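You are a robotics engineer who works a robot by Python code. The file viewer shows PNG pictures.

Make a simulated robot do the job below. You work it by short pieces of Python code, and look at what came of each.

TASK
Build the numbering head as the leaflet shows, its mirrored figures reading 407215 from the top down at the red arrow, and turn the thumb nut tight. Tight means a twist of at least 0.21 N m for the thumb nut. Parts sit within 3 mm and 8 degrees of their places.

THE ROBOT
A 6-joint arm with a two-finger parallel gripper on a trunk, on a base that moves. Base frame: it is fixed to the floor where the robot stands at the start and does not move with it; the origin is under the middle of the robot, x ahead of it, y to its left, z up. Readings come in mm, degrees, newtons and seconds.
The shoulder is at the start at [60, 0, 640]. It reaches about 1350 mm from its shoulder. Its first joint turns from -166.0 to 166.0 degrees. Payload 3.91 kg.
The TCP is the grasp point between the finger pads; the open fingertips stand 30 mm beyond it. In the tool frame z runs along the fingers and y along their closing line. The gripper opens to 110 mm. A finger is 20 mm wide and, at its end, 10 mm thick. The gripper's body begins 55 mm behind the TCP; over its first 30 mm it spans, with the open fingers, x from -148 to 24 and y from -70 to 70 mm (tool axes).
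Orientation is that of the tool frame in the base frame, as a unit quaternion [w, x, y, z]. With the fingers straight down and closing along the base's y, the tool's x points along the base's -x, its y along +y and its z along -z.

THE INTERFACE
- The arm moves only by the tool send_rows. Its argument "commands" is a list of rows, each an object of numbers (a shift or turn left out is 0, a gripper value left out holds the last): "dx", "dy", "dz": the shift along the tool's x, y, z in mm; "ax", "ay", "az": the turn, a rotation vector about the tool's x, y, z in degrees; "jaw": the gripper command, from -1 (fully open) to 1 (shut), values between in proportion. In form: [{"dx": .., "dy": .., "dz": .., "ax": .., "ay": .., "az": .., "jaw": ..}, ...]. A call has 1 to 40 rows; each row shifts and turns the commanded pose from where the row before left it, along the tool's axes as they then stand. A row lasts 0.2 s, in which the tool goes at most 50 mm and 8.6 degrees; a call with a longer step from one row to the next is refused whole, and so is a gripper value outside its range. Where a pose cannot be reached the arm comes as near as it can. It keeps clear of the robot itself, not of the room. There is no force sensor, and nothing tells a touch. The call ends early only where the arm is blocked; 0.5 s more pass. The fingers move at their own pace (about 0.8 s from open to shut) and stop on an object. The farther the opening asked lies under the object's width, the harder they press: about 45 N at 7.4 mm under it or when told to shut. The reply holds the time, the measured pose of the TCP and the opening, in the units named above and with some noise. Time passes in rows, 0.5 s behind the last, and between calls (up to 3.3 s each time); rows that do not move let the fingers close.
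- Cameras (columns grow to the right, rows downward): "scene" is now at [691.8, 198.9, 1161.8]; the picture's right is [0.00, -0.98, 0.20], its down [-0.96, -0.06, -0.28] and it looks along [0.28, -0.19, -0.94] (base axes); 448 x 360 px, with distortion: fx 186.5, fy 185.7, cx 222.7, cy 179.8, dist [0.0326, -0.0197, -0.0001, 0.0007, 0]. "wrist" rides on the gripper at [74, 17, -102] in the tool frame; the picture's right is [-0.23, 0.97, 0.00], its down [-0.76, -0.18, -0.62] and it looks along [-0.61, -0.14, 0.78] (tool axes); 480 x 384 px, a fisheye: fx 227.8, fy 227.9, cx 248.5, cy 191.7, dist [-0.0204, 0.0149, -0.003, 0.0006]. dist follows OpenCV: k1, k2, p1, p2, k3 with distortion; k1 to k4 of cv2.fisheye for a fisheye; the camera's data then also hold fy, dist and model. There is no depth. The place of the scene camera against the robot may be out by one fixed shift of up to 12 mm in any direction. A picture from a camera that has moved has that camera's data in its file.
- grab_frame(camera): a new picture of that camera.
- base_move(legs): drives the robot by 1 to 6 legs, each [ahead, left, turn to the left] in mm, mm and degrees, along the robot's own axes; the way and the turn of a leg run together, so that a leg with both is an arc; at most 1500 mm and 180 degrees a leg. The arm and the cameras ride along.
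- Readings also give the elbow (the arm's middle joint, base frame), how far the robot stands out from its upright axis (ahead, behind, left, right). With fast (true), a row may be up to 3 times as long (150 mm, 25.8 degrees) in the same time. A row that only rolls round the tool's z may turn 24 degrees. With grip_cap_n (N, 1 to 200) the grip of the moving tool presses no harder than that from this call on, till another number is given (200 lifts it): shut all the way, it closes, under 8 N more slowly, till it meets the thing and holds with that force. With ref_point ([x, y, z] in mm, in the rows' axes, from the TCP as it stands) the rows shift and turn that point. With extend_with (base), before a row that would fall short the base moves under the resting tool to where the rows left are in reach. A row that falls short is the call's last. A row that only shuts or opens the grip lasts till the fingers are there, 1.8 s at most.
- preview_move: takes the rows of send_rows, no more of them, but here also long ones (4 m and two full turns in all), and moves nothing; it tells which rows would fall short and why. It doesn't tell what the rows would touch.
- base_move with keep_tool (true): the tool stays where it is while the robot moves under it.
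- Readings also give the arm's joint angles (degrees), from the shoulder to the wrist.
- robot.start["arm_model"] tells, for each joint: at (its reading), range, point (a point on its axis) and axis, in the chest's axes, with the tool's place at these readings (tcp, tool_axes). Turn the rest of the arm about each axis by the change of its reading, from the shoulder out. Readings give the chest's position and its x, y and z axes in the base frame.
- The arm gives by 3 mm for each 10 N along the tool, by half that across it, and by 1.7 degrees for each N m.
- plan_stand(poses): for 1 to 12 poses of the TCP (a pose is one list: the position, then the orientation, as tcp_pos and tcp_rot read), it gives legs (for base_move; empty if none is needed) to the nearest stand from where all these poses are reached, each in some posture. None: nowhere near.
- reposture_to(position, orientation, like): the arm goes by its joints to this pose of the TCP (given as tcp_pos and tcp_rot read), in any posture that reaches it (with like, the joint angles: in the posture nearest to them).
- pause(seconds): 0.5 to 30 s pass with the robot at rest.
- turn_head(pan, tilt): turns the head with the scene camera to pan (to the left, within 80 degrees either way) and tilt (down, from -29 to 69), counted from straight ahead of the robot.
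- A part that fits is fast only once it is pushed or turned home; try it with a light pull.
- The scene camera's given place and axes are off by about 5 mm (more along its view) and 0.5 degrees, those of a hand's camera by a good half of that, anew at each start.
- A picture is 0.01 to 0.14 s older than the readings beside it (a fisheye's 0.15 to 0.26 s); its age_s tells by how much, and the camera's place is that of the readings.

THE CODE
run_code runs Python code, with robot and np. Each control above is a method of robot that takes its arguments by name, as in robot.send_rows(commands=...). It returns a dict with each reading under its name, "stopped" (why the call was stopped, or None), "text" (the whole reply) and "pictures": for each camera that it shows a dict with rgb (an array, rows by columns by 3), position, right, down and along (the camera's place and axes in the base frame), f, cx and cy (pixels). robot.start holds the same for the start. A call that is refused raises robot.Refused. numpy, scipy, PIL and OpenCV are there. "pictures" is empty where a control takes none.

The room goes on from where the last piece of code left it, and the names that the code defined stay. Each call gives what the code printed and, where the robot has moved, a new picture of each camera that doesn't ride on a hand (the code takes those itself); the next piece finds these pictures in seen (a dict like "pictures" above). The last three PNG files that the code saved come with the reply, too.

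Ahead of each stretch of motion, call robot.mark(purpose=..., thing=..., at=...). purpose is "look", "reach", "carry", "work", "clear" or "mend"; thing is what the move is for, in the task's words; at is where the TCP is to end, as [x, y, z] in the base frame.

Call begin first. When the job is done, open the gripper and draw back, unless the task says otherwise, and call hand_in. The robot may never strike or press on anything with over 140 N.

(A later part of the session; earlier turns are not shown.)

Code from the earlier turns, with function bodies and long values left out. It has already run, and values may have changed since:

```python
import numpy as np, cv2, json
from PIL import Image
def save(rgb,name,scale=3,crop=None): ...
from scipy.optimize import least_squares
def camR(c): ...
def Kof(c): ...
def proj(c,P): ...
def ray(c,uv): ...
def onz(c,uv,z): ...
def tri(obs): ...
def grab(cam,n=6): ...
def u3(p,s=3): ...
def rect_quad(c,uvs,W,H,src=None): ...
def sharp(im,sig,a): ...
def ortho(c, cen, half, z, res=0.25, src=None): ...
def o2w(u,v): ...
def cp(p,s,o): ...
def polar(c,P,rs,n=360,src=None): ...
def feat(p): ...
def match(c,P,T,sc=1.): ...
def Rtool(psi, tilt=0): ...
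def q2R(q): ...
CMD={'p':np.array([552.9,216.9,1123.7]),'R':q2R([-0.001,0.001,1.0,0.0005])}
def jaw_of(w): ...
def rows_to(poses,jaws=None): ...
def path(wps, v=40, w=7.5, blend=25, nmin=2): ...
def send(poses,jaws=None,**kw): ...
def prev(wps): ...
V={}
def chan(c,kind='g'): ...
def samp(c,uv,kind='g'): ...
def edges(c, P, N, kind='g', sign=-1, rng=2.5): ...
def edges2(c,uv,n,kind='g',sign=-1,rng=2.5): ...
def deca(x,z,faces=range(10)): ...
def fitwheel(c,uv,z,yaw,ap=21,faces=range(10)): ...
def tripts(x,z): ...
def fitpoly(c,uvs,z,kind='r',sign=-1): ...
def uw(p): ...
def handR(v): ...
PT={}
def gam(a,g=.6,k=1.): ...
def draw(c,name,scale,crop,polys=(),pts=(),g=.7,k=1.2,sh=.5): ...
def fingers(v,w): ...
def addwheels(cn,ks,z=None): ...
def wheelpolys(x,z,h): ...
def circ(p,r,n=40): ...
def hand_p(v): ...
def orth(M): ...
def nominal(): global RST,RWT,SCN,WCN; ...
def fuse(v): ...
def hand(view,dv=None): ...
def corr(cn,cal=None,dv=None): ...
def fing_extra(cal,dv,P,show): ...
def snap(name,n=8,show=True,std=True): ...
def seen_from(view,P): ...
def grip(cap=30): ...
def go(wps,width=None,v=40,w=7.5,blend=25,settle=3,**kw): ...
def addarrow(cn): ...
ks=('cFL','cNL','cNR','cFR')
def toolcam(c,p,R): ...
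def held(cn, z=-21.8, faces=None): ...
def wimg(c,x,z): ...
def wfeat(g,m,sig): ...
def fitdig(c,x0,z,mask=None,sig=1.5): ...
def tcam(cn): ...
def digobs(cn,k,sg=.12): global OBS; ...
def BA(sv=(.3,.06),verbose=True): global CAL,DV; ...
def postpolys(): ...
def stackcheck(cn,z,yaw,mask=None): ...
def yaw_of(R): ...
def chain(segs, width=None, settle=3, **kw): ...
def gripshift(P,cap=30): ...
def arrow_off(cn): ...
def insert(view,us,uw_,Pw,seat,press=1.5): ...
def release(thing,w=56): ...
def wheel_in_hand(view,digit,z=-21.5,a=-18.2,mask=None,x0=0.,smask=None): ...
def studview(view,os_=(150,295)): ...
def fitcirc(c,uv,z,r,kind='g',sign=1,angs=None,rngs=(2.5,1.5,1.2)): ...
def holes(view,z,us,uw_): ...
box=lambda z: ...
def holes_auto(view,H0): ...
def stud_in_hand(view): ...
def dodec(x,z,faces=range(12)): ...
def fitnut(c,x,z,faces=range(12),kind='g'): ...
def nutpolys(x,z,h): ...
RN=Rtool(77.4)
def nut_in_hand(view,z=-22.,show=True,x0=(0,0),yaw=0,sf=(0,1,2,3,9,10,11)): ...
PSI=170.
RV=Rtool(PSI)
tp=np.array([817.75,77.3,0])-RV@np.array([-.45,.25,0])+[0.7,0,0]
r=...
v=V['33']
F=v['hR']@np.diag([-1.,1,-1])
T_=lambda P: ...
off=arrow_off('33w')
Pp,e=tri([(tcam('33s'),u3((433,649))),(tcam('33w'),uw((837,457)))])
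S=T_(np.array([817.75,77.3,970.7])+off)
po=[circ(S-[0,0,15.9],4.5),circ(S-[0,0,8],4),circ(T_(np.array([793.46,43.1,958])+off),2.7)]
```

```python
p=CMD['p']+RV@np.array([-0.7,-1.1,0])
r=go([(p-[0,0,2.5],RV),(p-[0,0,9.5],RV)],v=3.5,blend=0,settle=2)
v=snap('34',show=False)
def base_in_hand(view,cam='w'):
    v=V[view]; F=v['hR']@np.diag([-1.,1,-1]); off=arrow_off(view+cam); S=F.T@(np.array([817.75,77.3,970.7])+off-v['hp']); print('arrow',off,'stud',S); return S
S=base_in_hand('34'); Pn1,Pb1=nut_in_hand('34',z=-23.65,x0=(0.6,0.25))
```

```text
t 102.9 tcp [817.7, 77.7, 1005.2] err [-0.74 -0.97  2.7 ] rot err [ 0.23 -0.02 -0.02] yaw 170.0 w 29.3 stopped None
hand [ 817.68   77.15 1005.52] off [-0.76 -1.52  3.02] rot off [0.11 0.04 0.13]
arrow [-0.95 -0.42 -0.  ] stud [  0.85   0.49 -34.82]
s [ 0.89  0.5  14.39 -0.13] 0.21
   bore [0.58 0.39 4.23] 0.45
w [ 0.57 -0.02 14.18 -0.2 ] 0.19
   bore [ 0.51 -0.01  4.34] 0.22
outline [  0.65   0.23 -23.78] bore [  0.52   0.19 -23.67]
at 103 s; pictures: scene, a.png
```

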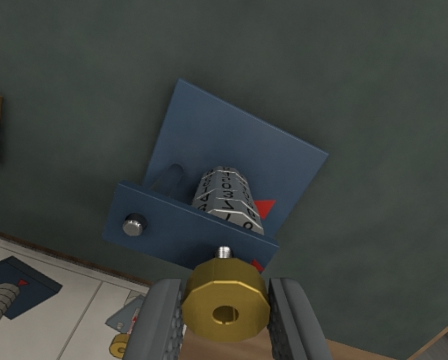

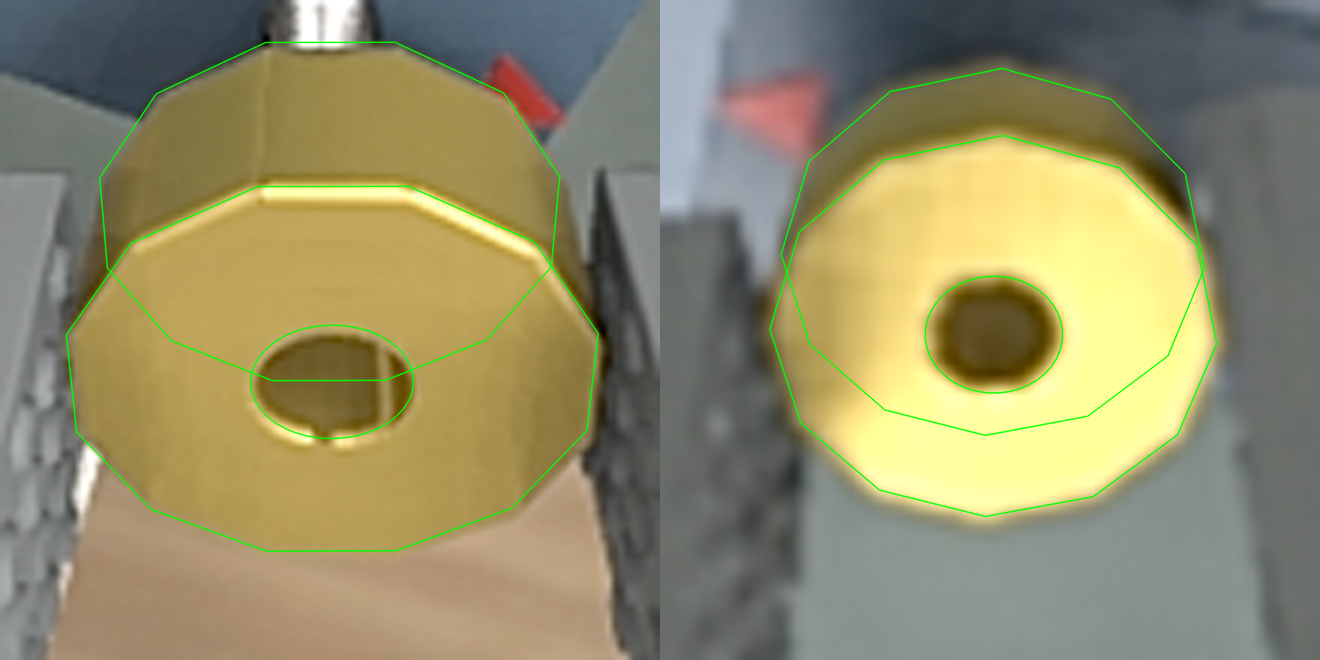

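```python
for i in range(4):
    r=send([(CMD['p']-[0,0,1.75],RV),(CMD['p']-[0,0,3.5],RV)])
    if r['tcp_pos'][2]-CMD['p'][2]>4.2: break
v=snap('35',show=False); S=base_in_hand('35'); Pn1,Pb1=nut_in_hand('35',z=-23.65,x0=(0.6,0.25))
```

```text
t 103.7 tcp [818.6, 79.0, 1000.8] err [0.16 0.33 1.8 ] rot err [ 0.11 -0.01 -0.02] yaw 170.0 w 29.3 stopped None
t 104.4 tcp [819.0, 76.7, 998.0] err [ 0.56 -1.97  2.5 ] rot err [-0.11  0.01 -0.02] yaw 170.0 w 29.3 stopped None
t 104.9 tcp [818.9, 76.7, 998.0] err [ 0.46 -1.97  6.  ] rot err [ 0.01  0.11 -0.02] yaw 170.0 w 28.8 stopped None
hand [818.27  76.61 997.5 ] off [-0.17 -2.06  5.5 ] rot off [-0.06  0.19  0.13]
arrow [-0.07 -0.6  -0.  ] stud [  0.68  -0.01 -26.8 ]
s [ 1.13  0.36 14.36 -0.46] 0.22
   bore [0.87 0.32 4.24] 0.4
w [ 0.42  0.   14.16 -0.13] 0.16
   bore [ 0.1  -0.02  4.5 ] 0.29
outline [  0.61   0.16 -23.98] bore [  0.31   0.12 -24.  ]
at 105 s; pictures: scene, a.png
```

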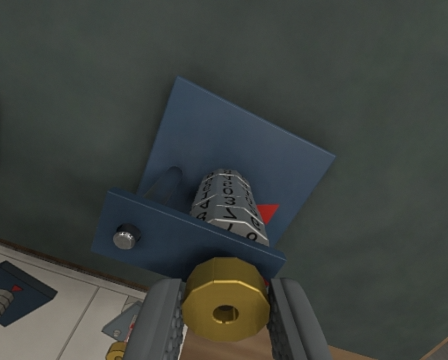

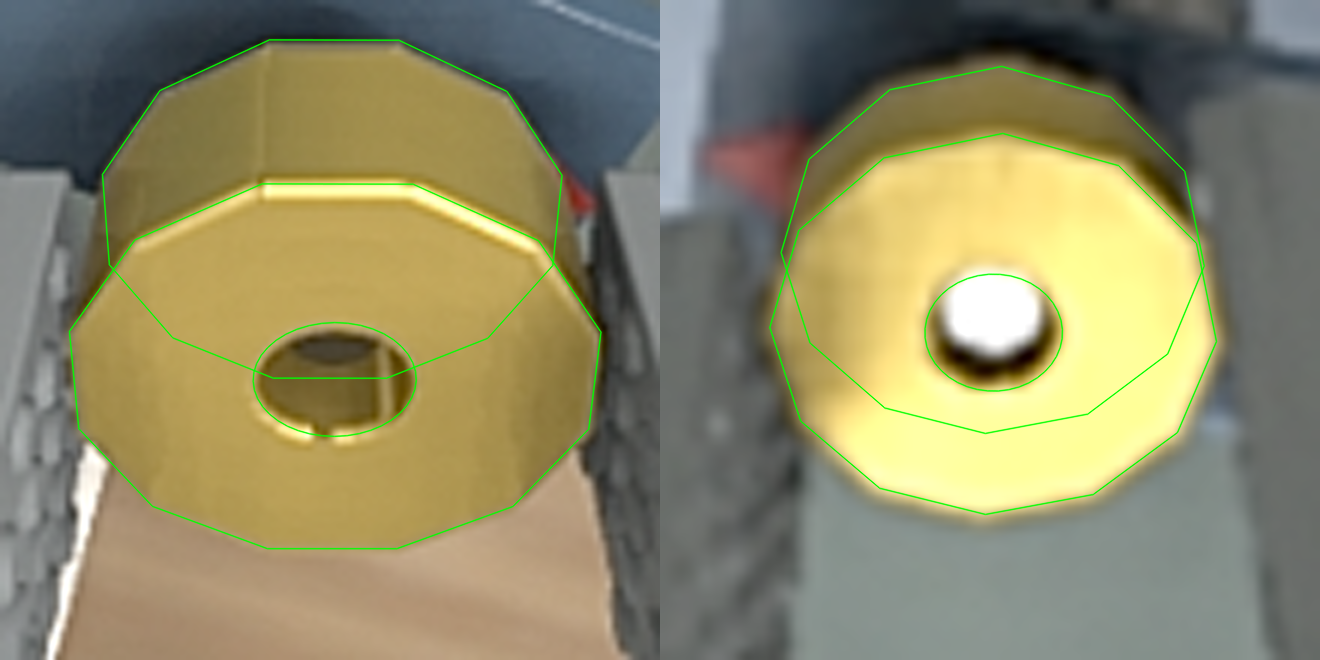

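```python
robot.mark(purpose='work',thing='thumb nut',at=[817.7,77.3,993])
AX=np.array([818.2,77.9,0]); ECC=np.array([-.55,.2,0])
def turn_poses(psi0,psi1,z0,z1,step=20,ecc=None):
    ecc=ECC if ecc is None else ecc
    n=int(np.ceil(abs(psi1-psi0)/step+1.0)); vel=np.minimum(1,np.minimum(np.arange(n)+.8,n-np.arange(n)-.2)/1.6); u=np.cumsum(vel)/vel.sum()
    out=[]
    for t in u:
        R=Rtool(psi0+(psi1-psi0)*t); out.append((AX-R@ecc+[0,0,z0+(z1-z0)*t],R))
    return out
keep=dict(CMD)
try:
    ps=turn_poses(170,50,993.6,993.0,18); r=send(ps+[ps[-1]]*2,grip_cap_n=15)
except robot.Refused as ex:
    print(ex); CMD.update(keep)
    ps=turn_poses(170,50,993.6,993.0,8); r=send(ps+[ps[-1]]*2,grip_cap_n=15)
PSI=50
v=snap('36',show=False); S=base_in_hand('36','s'); Pn1,Pb1=nut_in_hand('36',z=-23.9,x0=(0.6,0.2)); print('nut top z',v['hp'][2]+Pn1[2])
```

```text
t 107.1 tcp [817.6, 76.8, 996.7] err [-0.4  -0.55  3.7 ] rot err [ 0.3  -0.11 -0.21] yaw 50.2 w 29.3 stopped None
hand [817.53  76.77 996.92] off [-0.47 -0.58  3.92] rot off [ 0.11 -0.13 -0.15]
arrow [ 0.38 -0.3  -0.  ] stud [  0.49  -0.27 -26.23]
s [ 0.45  0.49 14.42  1.15] 0.55
   bore [0.62 0.25 4.68] 0.37
w [ 0.27  0.38 14.33  0.41] 0.31
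   bore [0.34 0.21 4.29] 0.14
outline [  0.33   0.44 -23.97] bore [  0.43   0.24 -24.02]
nut top z 972.9557224989916
at 107 s; pictures: scene, a.png
```

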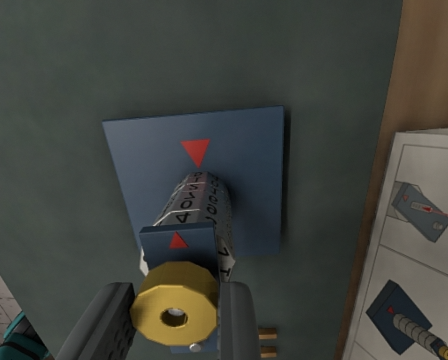

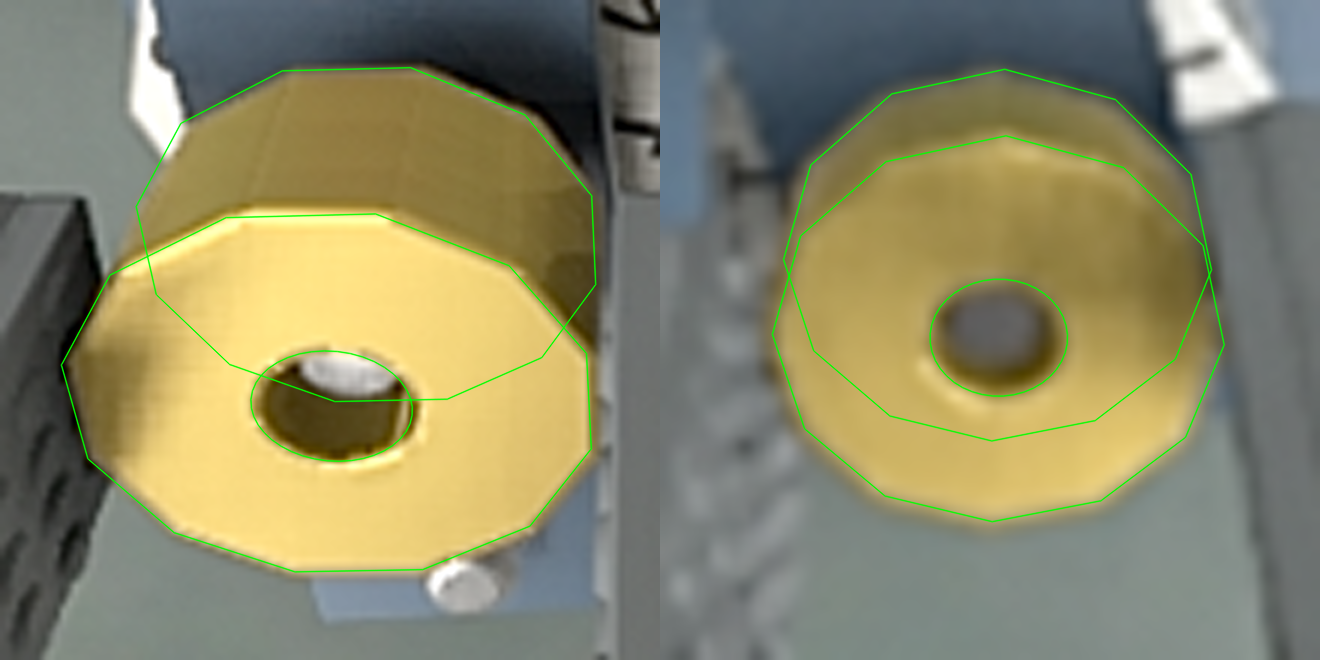

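```python
ps=turn_poses(50,-160,993.2,992.2,21); r=send(ps+[ps[-1]]*2); PSI=-160; print(r['joint angles'])
v=snap('37'); 
def stud_depth(view,Pn):
    # stud tip against the nut's top, from the head camera
    c=tcam(view+'s'); u=np.round(proj(c,Pn)[0]).astype(int)
    ims=[draw(c,None,14,(u[0]-20,min(u[1]-20,320),u[0]+20,min(u[1]+20,360)),[circ(Pn-[0,0,d],3.2)],k=1.3) for d in (2,1,0)]
    Image.fromarray(np.hstack(ims)).save('b.png')
S=base_in_hand('37','w'); Pn1,Pb1=nut_in_hand('37',z=-24,x0=(0.4,0.2)); print('nut top z',v['hp'][2]+Pn1[2])
```

```text
t 110.0 tcp [816.9, 78.0, 996.1] err [-1.75 -0.28  3.9 ] rot err [-0.11 -0.02 -0.04] yaw -160.0 w 29.3 stopped None
[-5.9, 16.0, 0.0, 78.0, -0.1, 85.7, 165.8]
hand [817.36  76.98 995.66] off [-1.29 -1.29  3.46] rot off [-0.22  0.04 -0.04]
arrow [-0.96 -0.97 -0.  ] stud [  0.77   0.32 -24.96]
s [-0.23  0.28 14.79  0.5 ] 0.21
   bore [-0.25  0.3   4.36] 0.19
w [ 0.65 -0.22 14.15  0.98] 0.32
   bore [ 0.35 -0.19  4.52] 0.26
outline [  0.39   0.07 -23.58] bore [  0.17   0.09 -23.71]
nut top z 972.07486472478
at 110 s; pictures: scene, s.png, w.png, a.png
```

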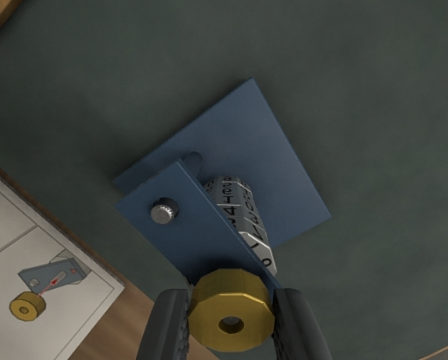

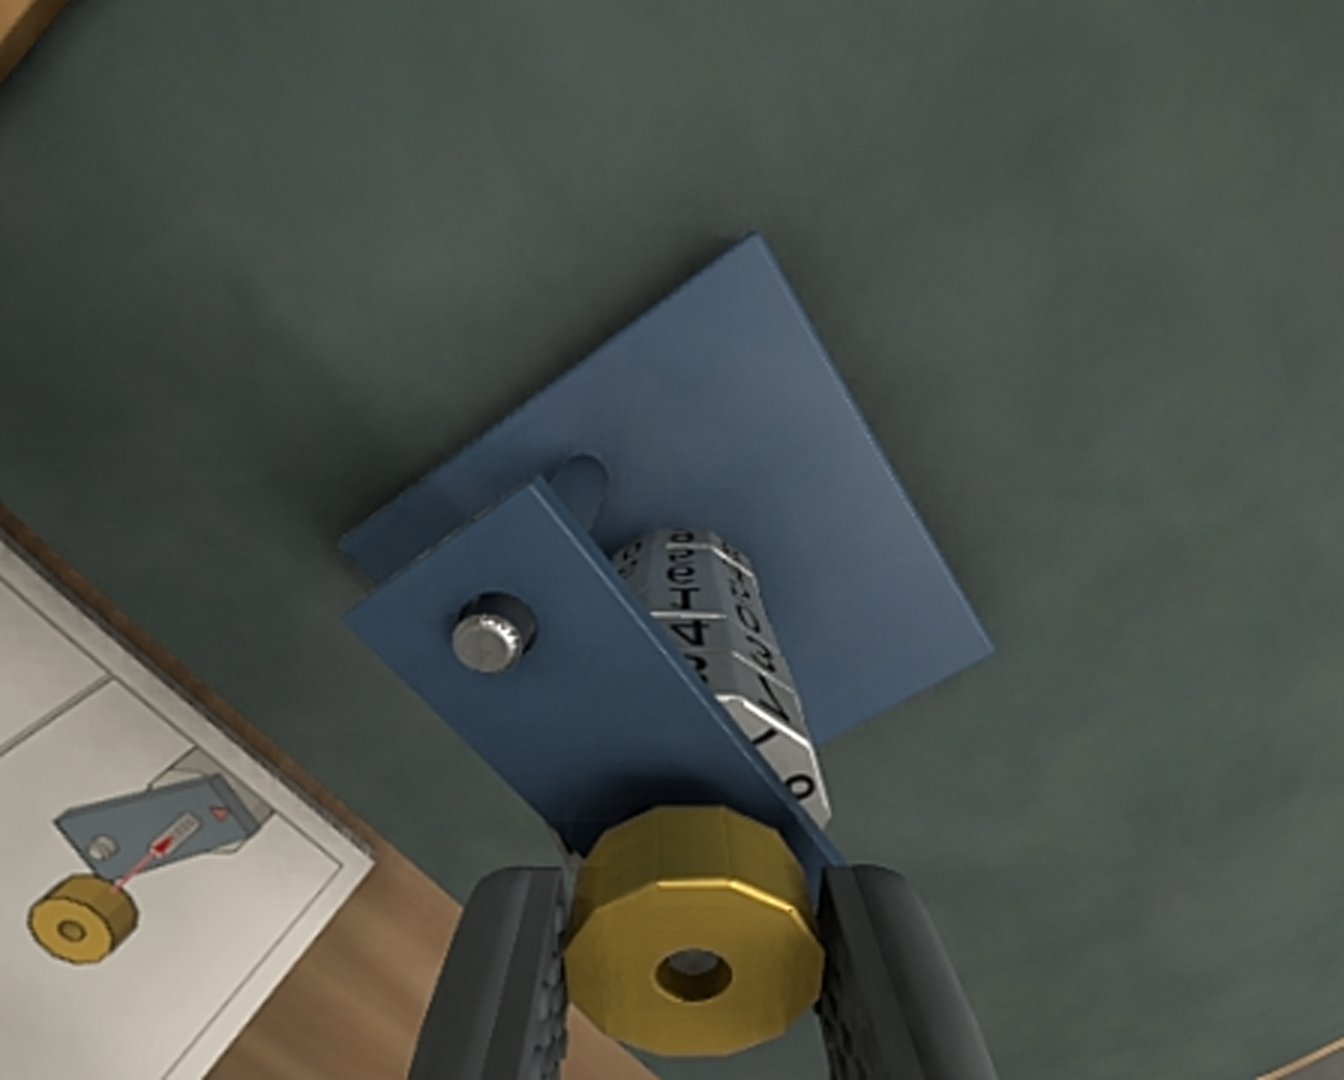

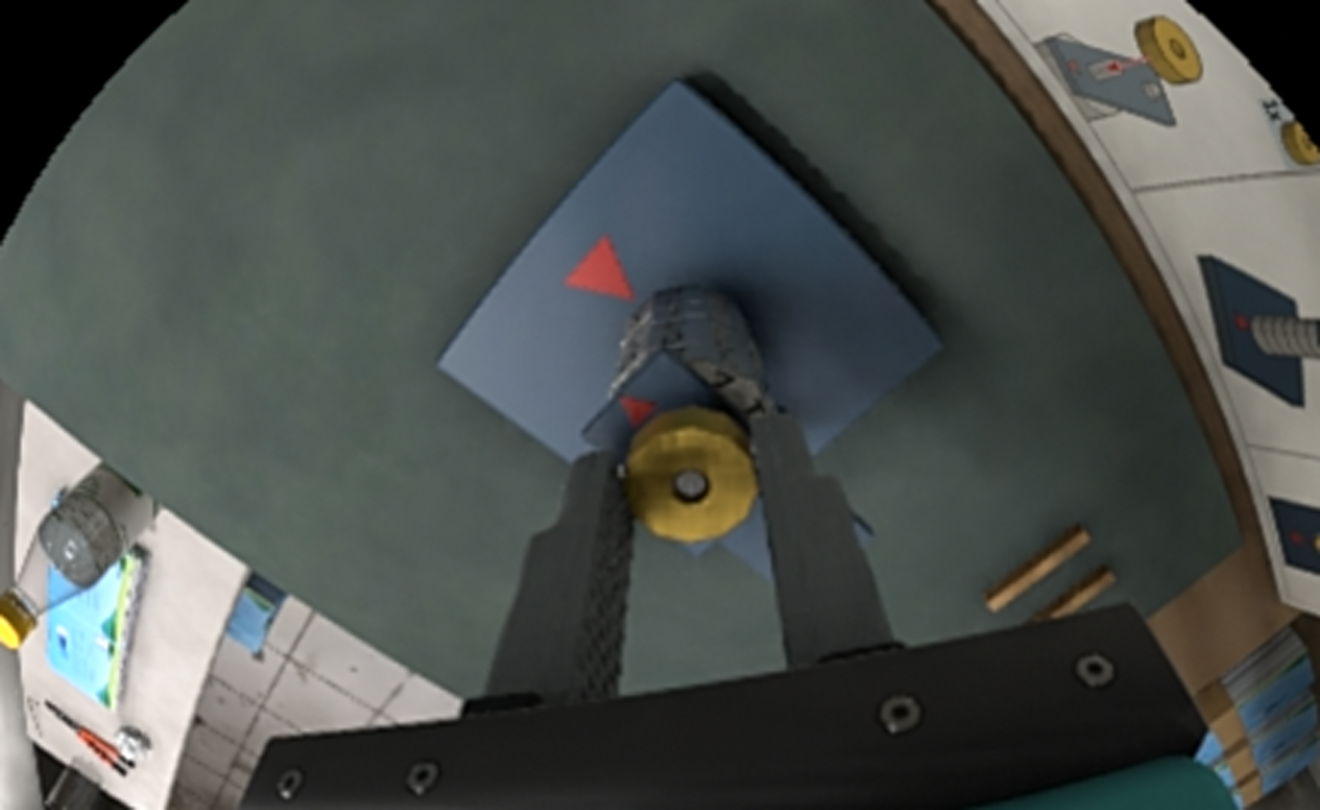

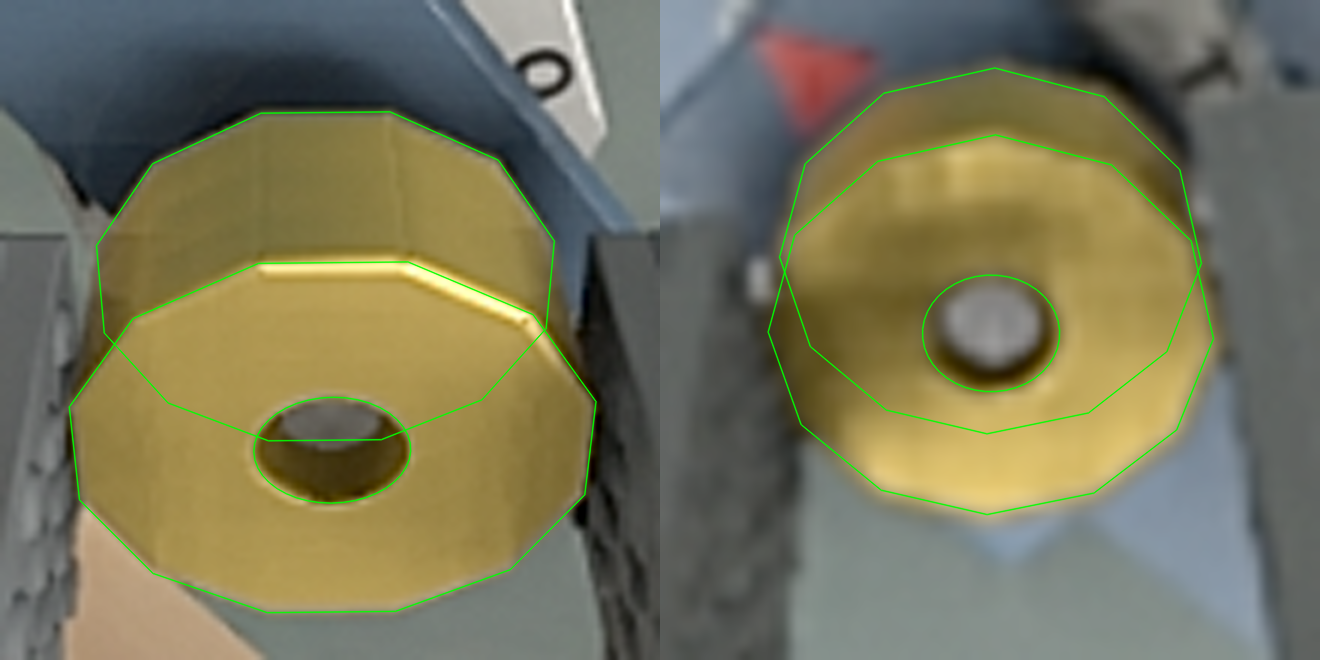

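```python
ECC=np.zeros(3); AX=np.array([818.4,77.7,0])
def rewind(z):
    r=send([(CMD['p'],CMD['R'])],[jaw_of(41)]); assert r['width']>37
    ps=turn_poses(-160,170,CMD['p'][2],z,23); r=send(ps+[ps[-1]])
    r=grip(15); assert 27.5<r['width']<31
rewind(992.2)
v=snap('38',n=6,show=False); Pn1,Pb1=nut_in_hand('38',z=-22.3,x0=(0,0),show=False); print('nut top z',v['hp'][2]+Pn1[2])
ps=turn_poses(170,-160,991.8,990.2,22); r=send(ps+[ps[-1]]*2)
v=snap('39',show=False); S=base_in_hand('39','w'); Pn1,Pb1=nut_in_hand('39',z=Pn1[2],x0=Pn1[:2]); print('nut top z',v['hp'][2]+Pn1[2])
```

```text
t 110.7 tcp [819.3, 77.3, 993.3] err [ 0.65 -0.98  1.1 ] rot err [-0.09 -0.13 -0.04] yaw -160.0 w 41.0 stopped None
t 114.6 tcp [816.8, 77.9, 993.3] err [-1.6  0.2  1.1] rot err [ 0.    0.   -0.36] yaw 170.4 w 41.0 stopped None
t 115.8 tcp [819.1, 78.4, 992.4] err [0.7 0.7 0.2] rot err [-0.12 -0.1  -0.36] yaw 170.4 w 28.4 stopped None
hand [818.08  77.08 992.73] off [-0.32 -0.62  0.53] rot off [-0.16 -0.09 -0.3 ]
s [-0.83  0.32 14.54  0.63] 0.18
   bore [-1.64  0.3   4.4 ] 0.44
w [ 1.02 -0.2  14.35 -0.15] 0.18
   bore [ 0.49 -0.09  4.58] 0.22
outline [  0.49   0.13 -21.42] bore [ -0.11   0.18 -21.31]
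nut top z 971.3080517551986
t 119.6 tcp [818.3, 77.0, 992.2] err [-0.1 -0.7  2. ] rot err [-0.27  0.19  0.08] yaw -160.1 w 28.2 stopped None
hand [817.79  76.59 992.11] off [-0.61 -1.11  1.91] rot off [-0.32  0.18  0.12]
arrow [ 0.76 -1.91 -0.  ] stud [ -0.2    1.25 -21.42]
s [-0.46  0.25 14.74 -0.83] 0.29
   bore [-0.58  0.31  4.4 ] 0.16
w [ 0.26 -0.39 14.25  0.27] 0.36
   bore [ 0.33 -0.2   4.41] 0.22
outline [  0.04  -0.03 -21.08] bore [  0.07   0.1  -21.01]
nut top z 971.0297237940455
at 120 s; pictures: scene, a.png
```

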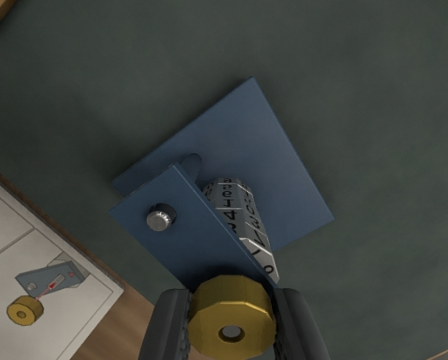

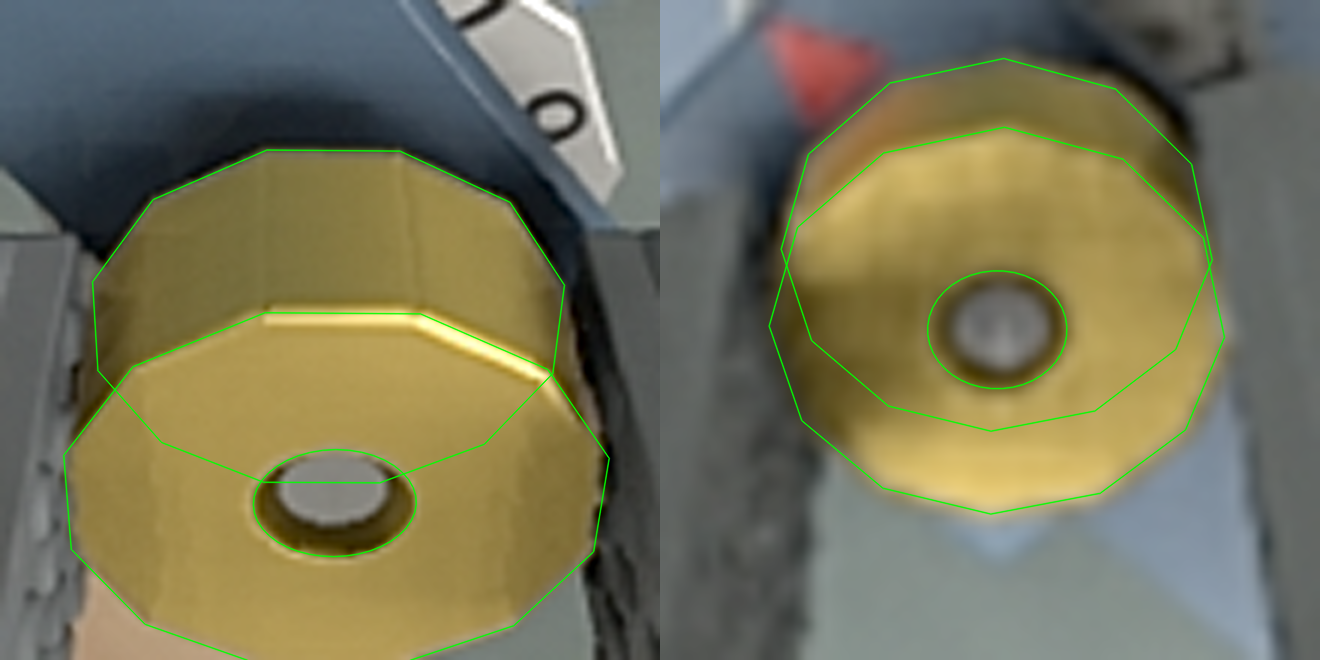

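```python
def basepose(view):
    for cam in 'sw':
        c=corr(view+cam); Q=np.array([PT[k] for k in ks]); Q[:,2]=877.8
        try:
            x=np.zeros(3); C0=Q[:,:2].mean(0)
            def g(x):
                a=np.radians(x[2]); M=np.array([[np.cos(a),-np.sin(a)],[np.sin(a),np.cos(a)]]); return tripts(((Q[:,:2]-C0)@M.T+C0+x[:2]).ravel(),877.8)
            for rng in (6,3,2):
                P,N=g(x); e,n,st=edges(c,P,N,'b',-1,rng); w=(st>0.4*np.percentile(st,70))*1.
                f=lambda x:((proj(c,g(x)[0])-e)*n).sum(1)*w
                x=least_squares(f,x,loss='cauchy',f_scale=.4).x
            print(view,cam,'shift, turn',x,int(w.sum()))
        except Exception as ex: print(ex)
for vw in ('28','33','36','37','39'): basepose(vw)
ims=[draw(corr(vw+'w'),None,4,(150,10,340,200),[np.array([PT[k] for k in('tip','a1','a2','tip')])]) for vw in ('37','39')]
Image.fromarray(np.hstack(ims)).save('a.png')
```

```text
28 s shift, turn [ 0.26 -0.01  0.18] 27
28 w shift, turn [-0.44 -1.1   0.11] 25
33 s shift, turn [-0.96 -1.07  0.12] 23
33 w shift, turn [ 0.54 -0.92  0.08] 27
36 s shift, turn [ 0.76 -0.32  0.07] 31
36 w shift, turn [-0.12 -1.13 -1.52] 31
37 s shift, turn [-1.58 -1.78  0.05] 23
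37 w shift, turn [-0.52 -1.2  -0.26] 28
39 s shift, turn [-0.76 -2.06  0.14] 22
39 w shift, turn [ 0.28 -1.32 -2.14] 28
at 120 s; pictures: a.png
```

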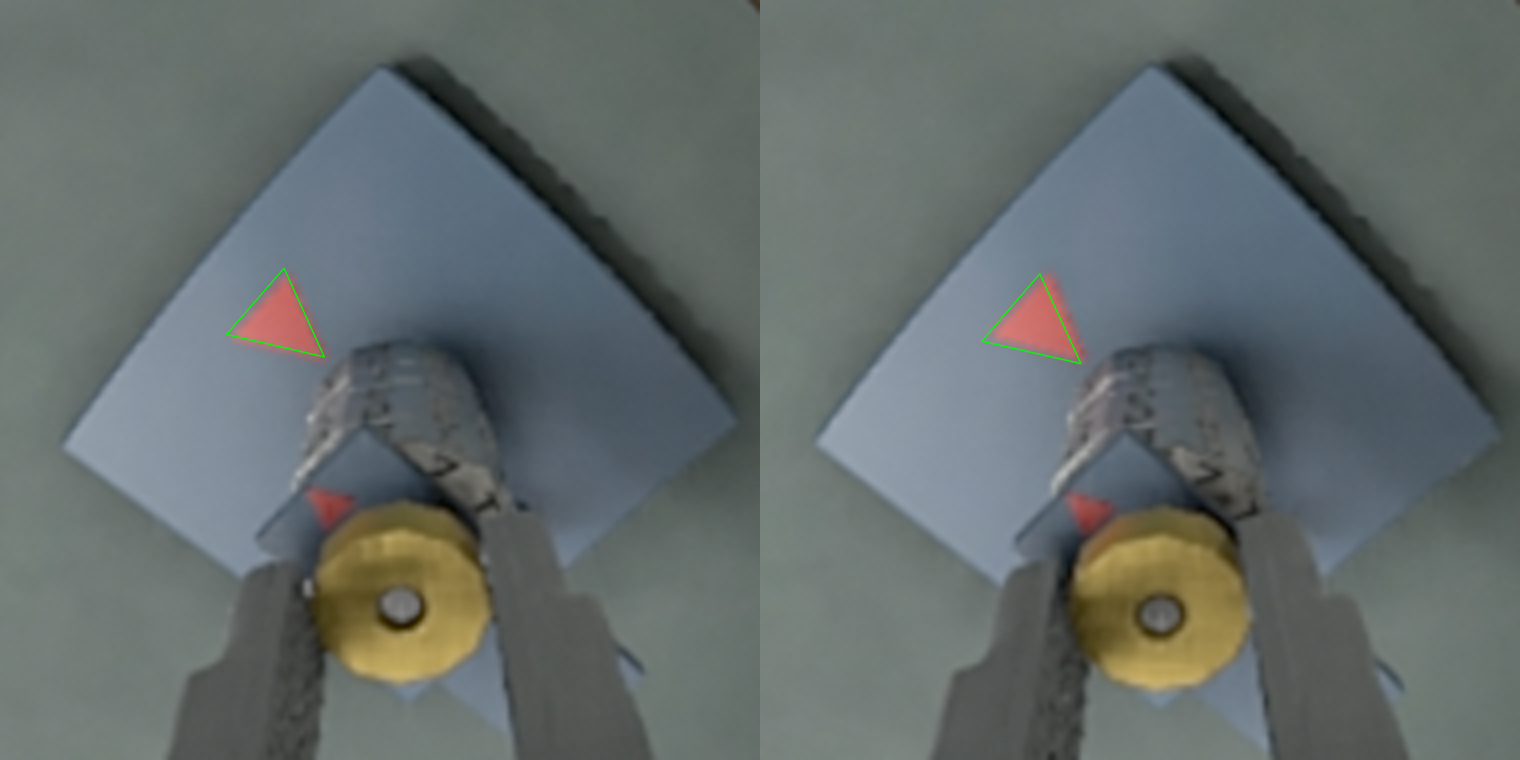

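```python
rewind(991.4)
ps=turn_poses(170,-160,991.2,989.6,22); r=send(ps+[ps[-1]]*3)
v=snap('40',show=False); basepose('40'); Pn1,Pb1=nut_in_hand('40',z=-21.5,x0=(0,0)); print('nut top z',v['hp'][2]+Pn1[2])
```

```text
t 120.1 tcp [818.5, 76.9, 991.7] err [ 0.1 -0.8  1.5] rot err [-0.25  0.07  0.08] yaw -160.1 w 41.1 stopped None
t 123.9 tcp [817.3, 76.8, 993.3] err [-1.1 -0.9  1.9] rot err [ 0.01  0.11 -0.02] yaw 170.0 w 41.1 stopped None
t 125.3 tcp [817.2, 76.8, 993.1] err [-1.2 -0.9  1.7] rot err [-0.13 -0.22 -0.13] yaw 170.1 w 28.5 stopped None
t 129.6 tcp [818.3, 76.6, 992.0] err [-0.1 -1.1  2.4] rot err [-0.32 -0.17  0.08] yaw -160.1 w 27.5 stopped None
hand [818.16  76.11 991.71] off [-0.24 -1.59  2.11] rot off [-0.42 -0.1   0.06]
40 s shift, turn [-0.49 -2.65 -0.04] 23
40 w shift, turn [ 0.7  -1.87  0.3 ] 28
s [ 0.5   0.39 14.6   7.14] 0.26
   bore [0.53 0.37 4.3 ] 0.16
w [-0.28 -0.24 14.08  8.54] 0.24
   bore [-0.2  -0.07  4.43] 0.15
outline [ -0.1    0.04 -21.82] bore [ -0.03   0.12 -21.8 ]
nut top z 969.8909470929129
at 130 s; pictures: scene, a.png
```

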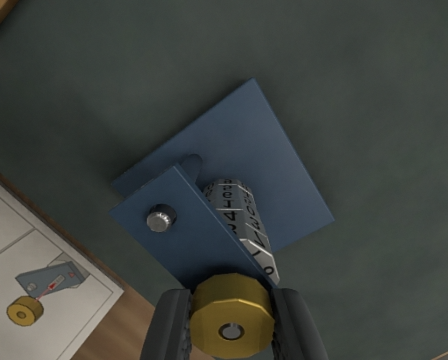

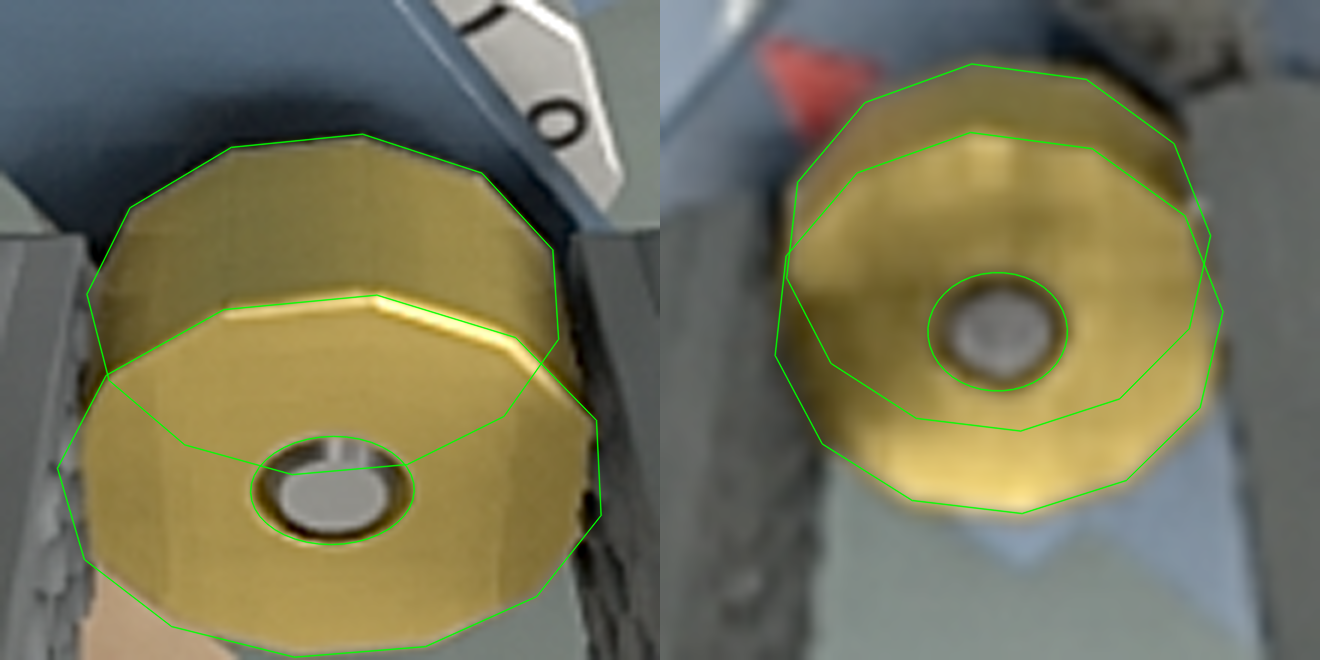

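```python
AX=np.array([818.6,76.9,0])
r=send([(CMD['p'],CMD['R'])],[jaw_of(41)]); assert r['width']>37
ps=turn_poses(-160,148,CMD['p'][2],990.2,23); r=send(ps+[ps[-1]])
r=grip(22); assert 26.5<r['width']<31
def nut_state(view,z,show=False):
    # angle of the nut in the hand (mod 30), from both cameras
    res=[]
    for cam in 'sw':
        c=tcam(view+cam); best=None
        for y0 in (-10,0,10):
            x,e,p=fitnut(c,[0,0,14.4,y0],z,faces=range(12) if cam=='w' else [0,1,2,4,5,6,7,8,10,11])
            if best is None or e<best[1]: best=(x,e,p)
        res.append((c,best[2],best[0],best[1]))
    P,_=tri([(a[0],a[1]) for a in res]); print(view,'nut in hand',P,'angle',[(round(float((a[2][3]+15)%30-15),1),a[3]) for a in res],'top z %.2f'%(V[view]['hp'][2]+P[2]))
    return P,(res[0][2][3]+15)%30-15
v=snap('41',n=6,show=False); Pn1,a0=nut_state('41',-21.8); basepose('41')
ps=turn_poses(148,123,990.2,990.0,10); r=send(ps+[ps[-1]]); PSI=123
v=snap('42',n=6,show=False); Pn1,a1=nut_state('42',Pn1[2]); basepose('42')
ims=[draw(corr(vw+'s'),None,5,(160,230,290,360),k=1.4) for vw in ('41','42')]; Image.fromarray(np.hstack(ims)).save('a.png')
```

```text
t 130.8 tcp [816.8, 78.0, 992.7] err [-1.6  0.3  3.1] rot err [-0.3  -0.29  0.08] yaw -160.1 w 41.4 stopped None
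t 134.4 tcp [817.1, 76.2, 992.0] err [-1.5 -0.7  1.8] rot err [-0.19  0.17 -0.31] yaw 148.3 w 41.4 stopped None
t 135.3 tcp [818.1, 75.5, 991.7] err [-0.5 -1.4  1.5] rot err [-0.08  0.14 -0.31] yaw 148.3 w 28.1 stopped None
hand [818.54  75.58 991.76] off [-0.06 -1.32  1.56] rot off [-0.13  0.22 -0.21]
41 nut in hand [  1.04  -0.05 -21.1 ] angle [(-2.7, 0.41), (-1.1, 0.17)] top z 970.66
41 s shift, turn [-1.27 -1.49 -0.09] 26
41 w shift, turn [ 0.26 -1.72 -0.1 ] 25
t 136.6 tcp [818.3, 77.3, 991.8] err [-0.3  0.4  1.8] rot err [ 0.22  0.4  -0.03] yaw 123.0 w 27.1 stopped None
hand [817.53  76.74 992.01] off [-1.07 -0.16  2.01] rot off [ 0.06  0.37 -0.04]
42 nut in hand [  0.38   0.15 -21.73] angle [(-6.5, 0.2), (-6.9, 0.26)] top z 970.28
42 s shift, turn [-0.99 -0.53 -0.09] 26
42 w shift, turn [ 0.25 -1.09 -1.41] 27
at 137 s; pictures: scene, a.png
```

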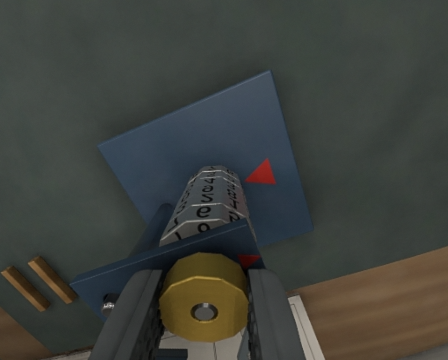

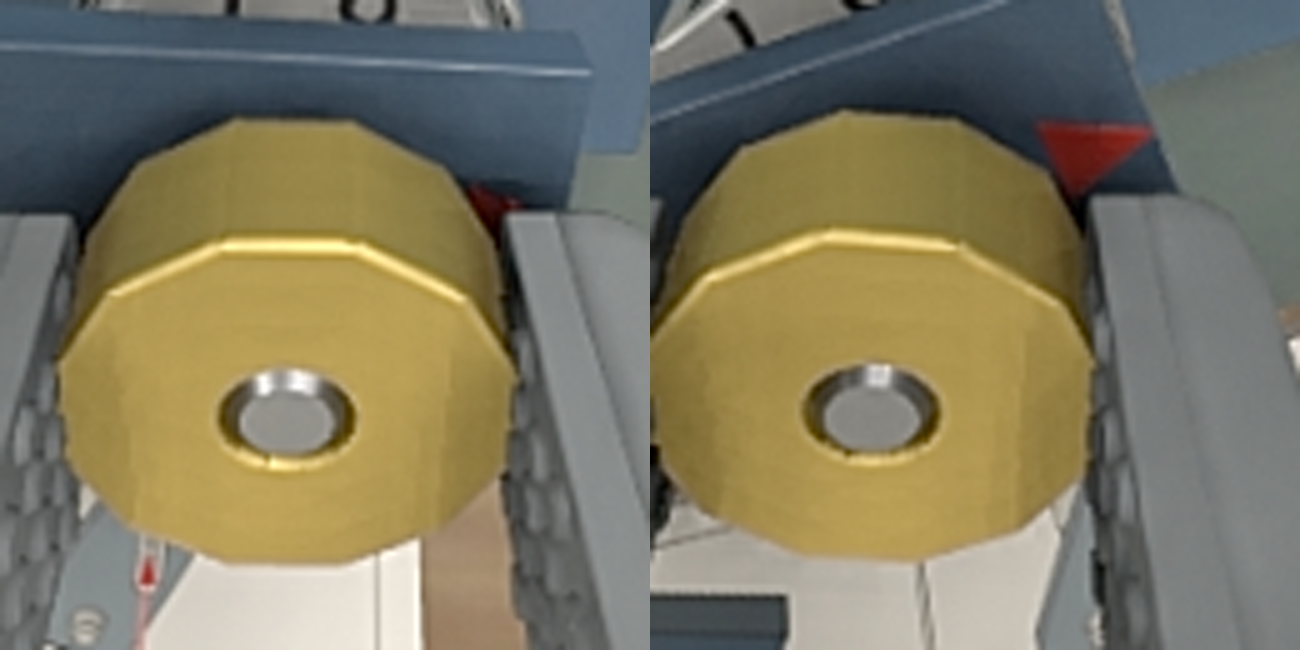

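```python
r=grip(45)
ps=turn_poses(123,103,990.0,989.9,8); r=send(ps); PSI=103
v=snap('43',n=6,show=False); Pn1,a1=nut_state('43',Pn1[2]); basepose('43')
ims=[draw(corr(vw+'s'),None,5,(140,230,270,360),k=1.4) for vw in ('42','43')]; Image.fromarray(np.hstack(ims)).save('a.png')
```

```text
t 137.1 tcp [818.3, 77.2, 991.8] err [-0.3  0.3  1.8] rot err [ 0.22  0.4  -0.03] yaw 123.0 w 26.9 stopped None
t 138.4 tcp [818.2, 77.2, 991.7] err [-0.4  0.3  1.8] rot err [ 0.3   0.2  -0.49] yaw 103.5 w 26.9 stopped None
hand [817.41  76.2  991.69] off [-1.19 -0.7   1.79] rot off [ 0.17  0.26 -0.39]
43 nut in hand [  0.31   0.2  -21.71] angle [(-6.6, 0.36), (-7.3, 0.27)] top z 969.98
43 s shift, turn [-0.83 -0.79 -0.  ] 29
43 w shift, turn [-0.18 -1.56 -1.51] 28
at 138 s; pictures: scene, a.png
```

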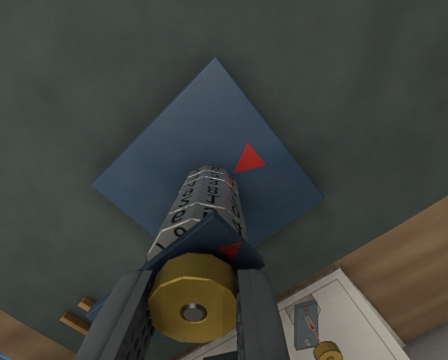

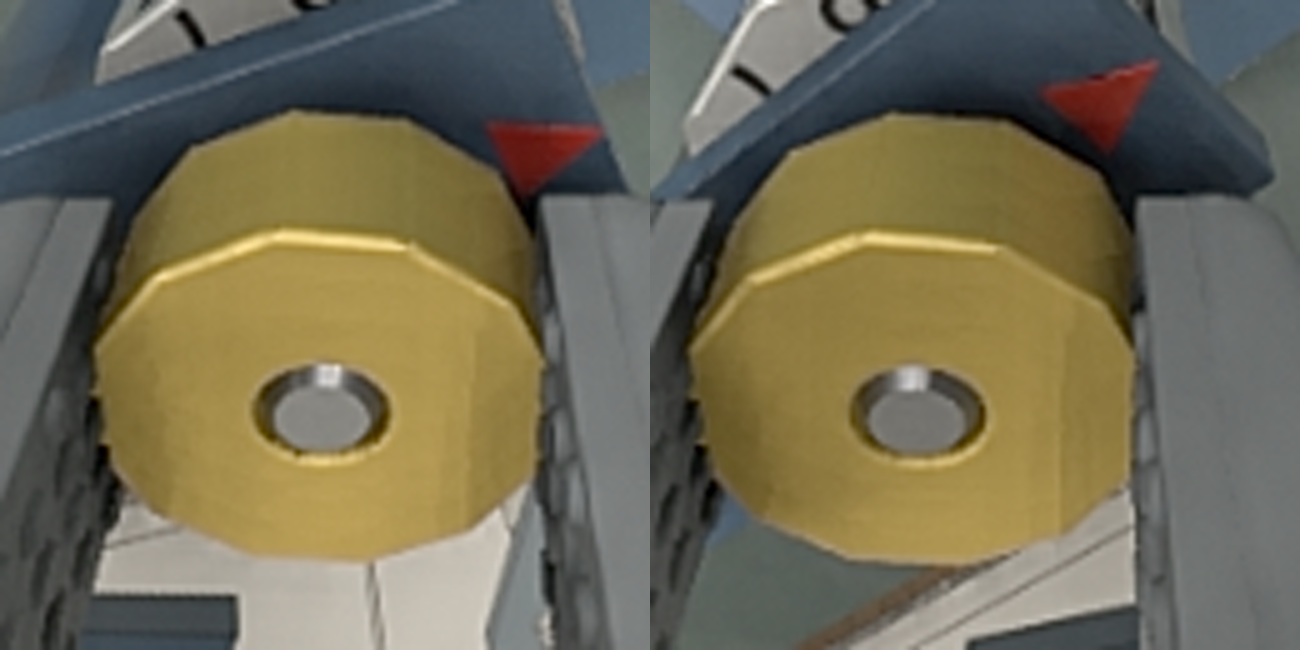

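```python
AX=np.array([818.5,77.2,0])
ps=turn_poses(103,-160,989.8,988.7,20); r=send(ps+[ps[-1]]*2,grip_cap_n=20); PSI=-160
v=snap('44',show=False); Pn1,a1=nut_state('44',Pn1[2]); basepose('44')
ims=[draw(corr(vw+'s'),None,7,(185,260,280,360),k=1.4) for vw in ('40','44')]; Image.fromarray(np.hstack(ims)).save('a.png')
```

```text
t 141.9 tcp [817.3, 77.7, 990.5] err [-1.2  0.5  1.8] rot err [-0.04  0.23  0.3 ] yaw -160.3 w 27.1 stopped None
hand [817.97  76.33 990.5 ] off [-0.53 -0.87  1.8 ] rot off [-0.1   0.26  0.29]
44 nut in hand [  0.24  -0.1  -21.72] angle [(-5.7, 0.22), (-6.7, 0.39)] top z 968.78
44 s shift, turn [-0.85 -2.22  0.07] 23
44 w shift, turn [ 0.17 -1.62 -1.23] 28
at 142 s; pictures: scene, a.png
```

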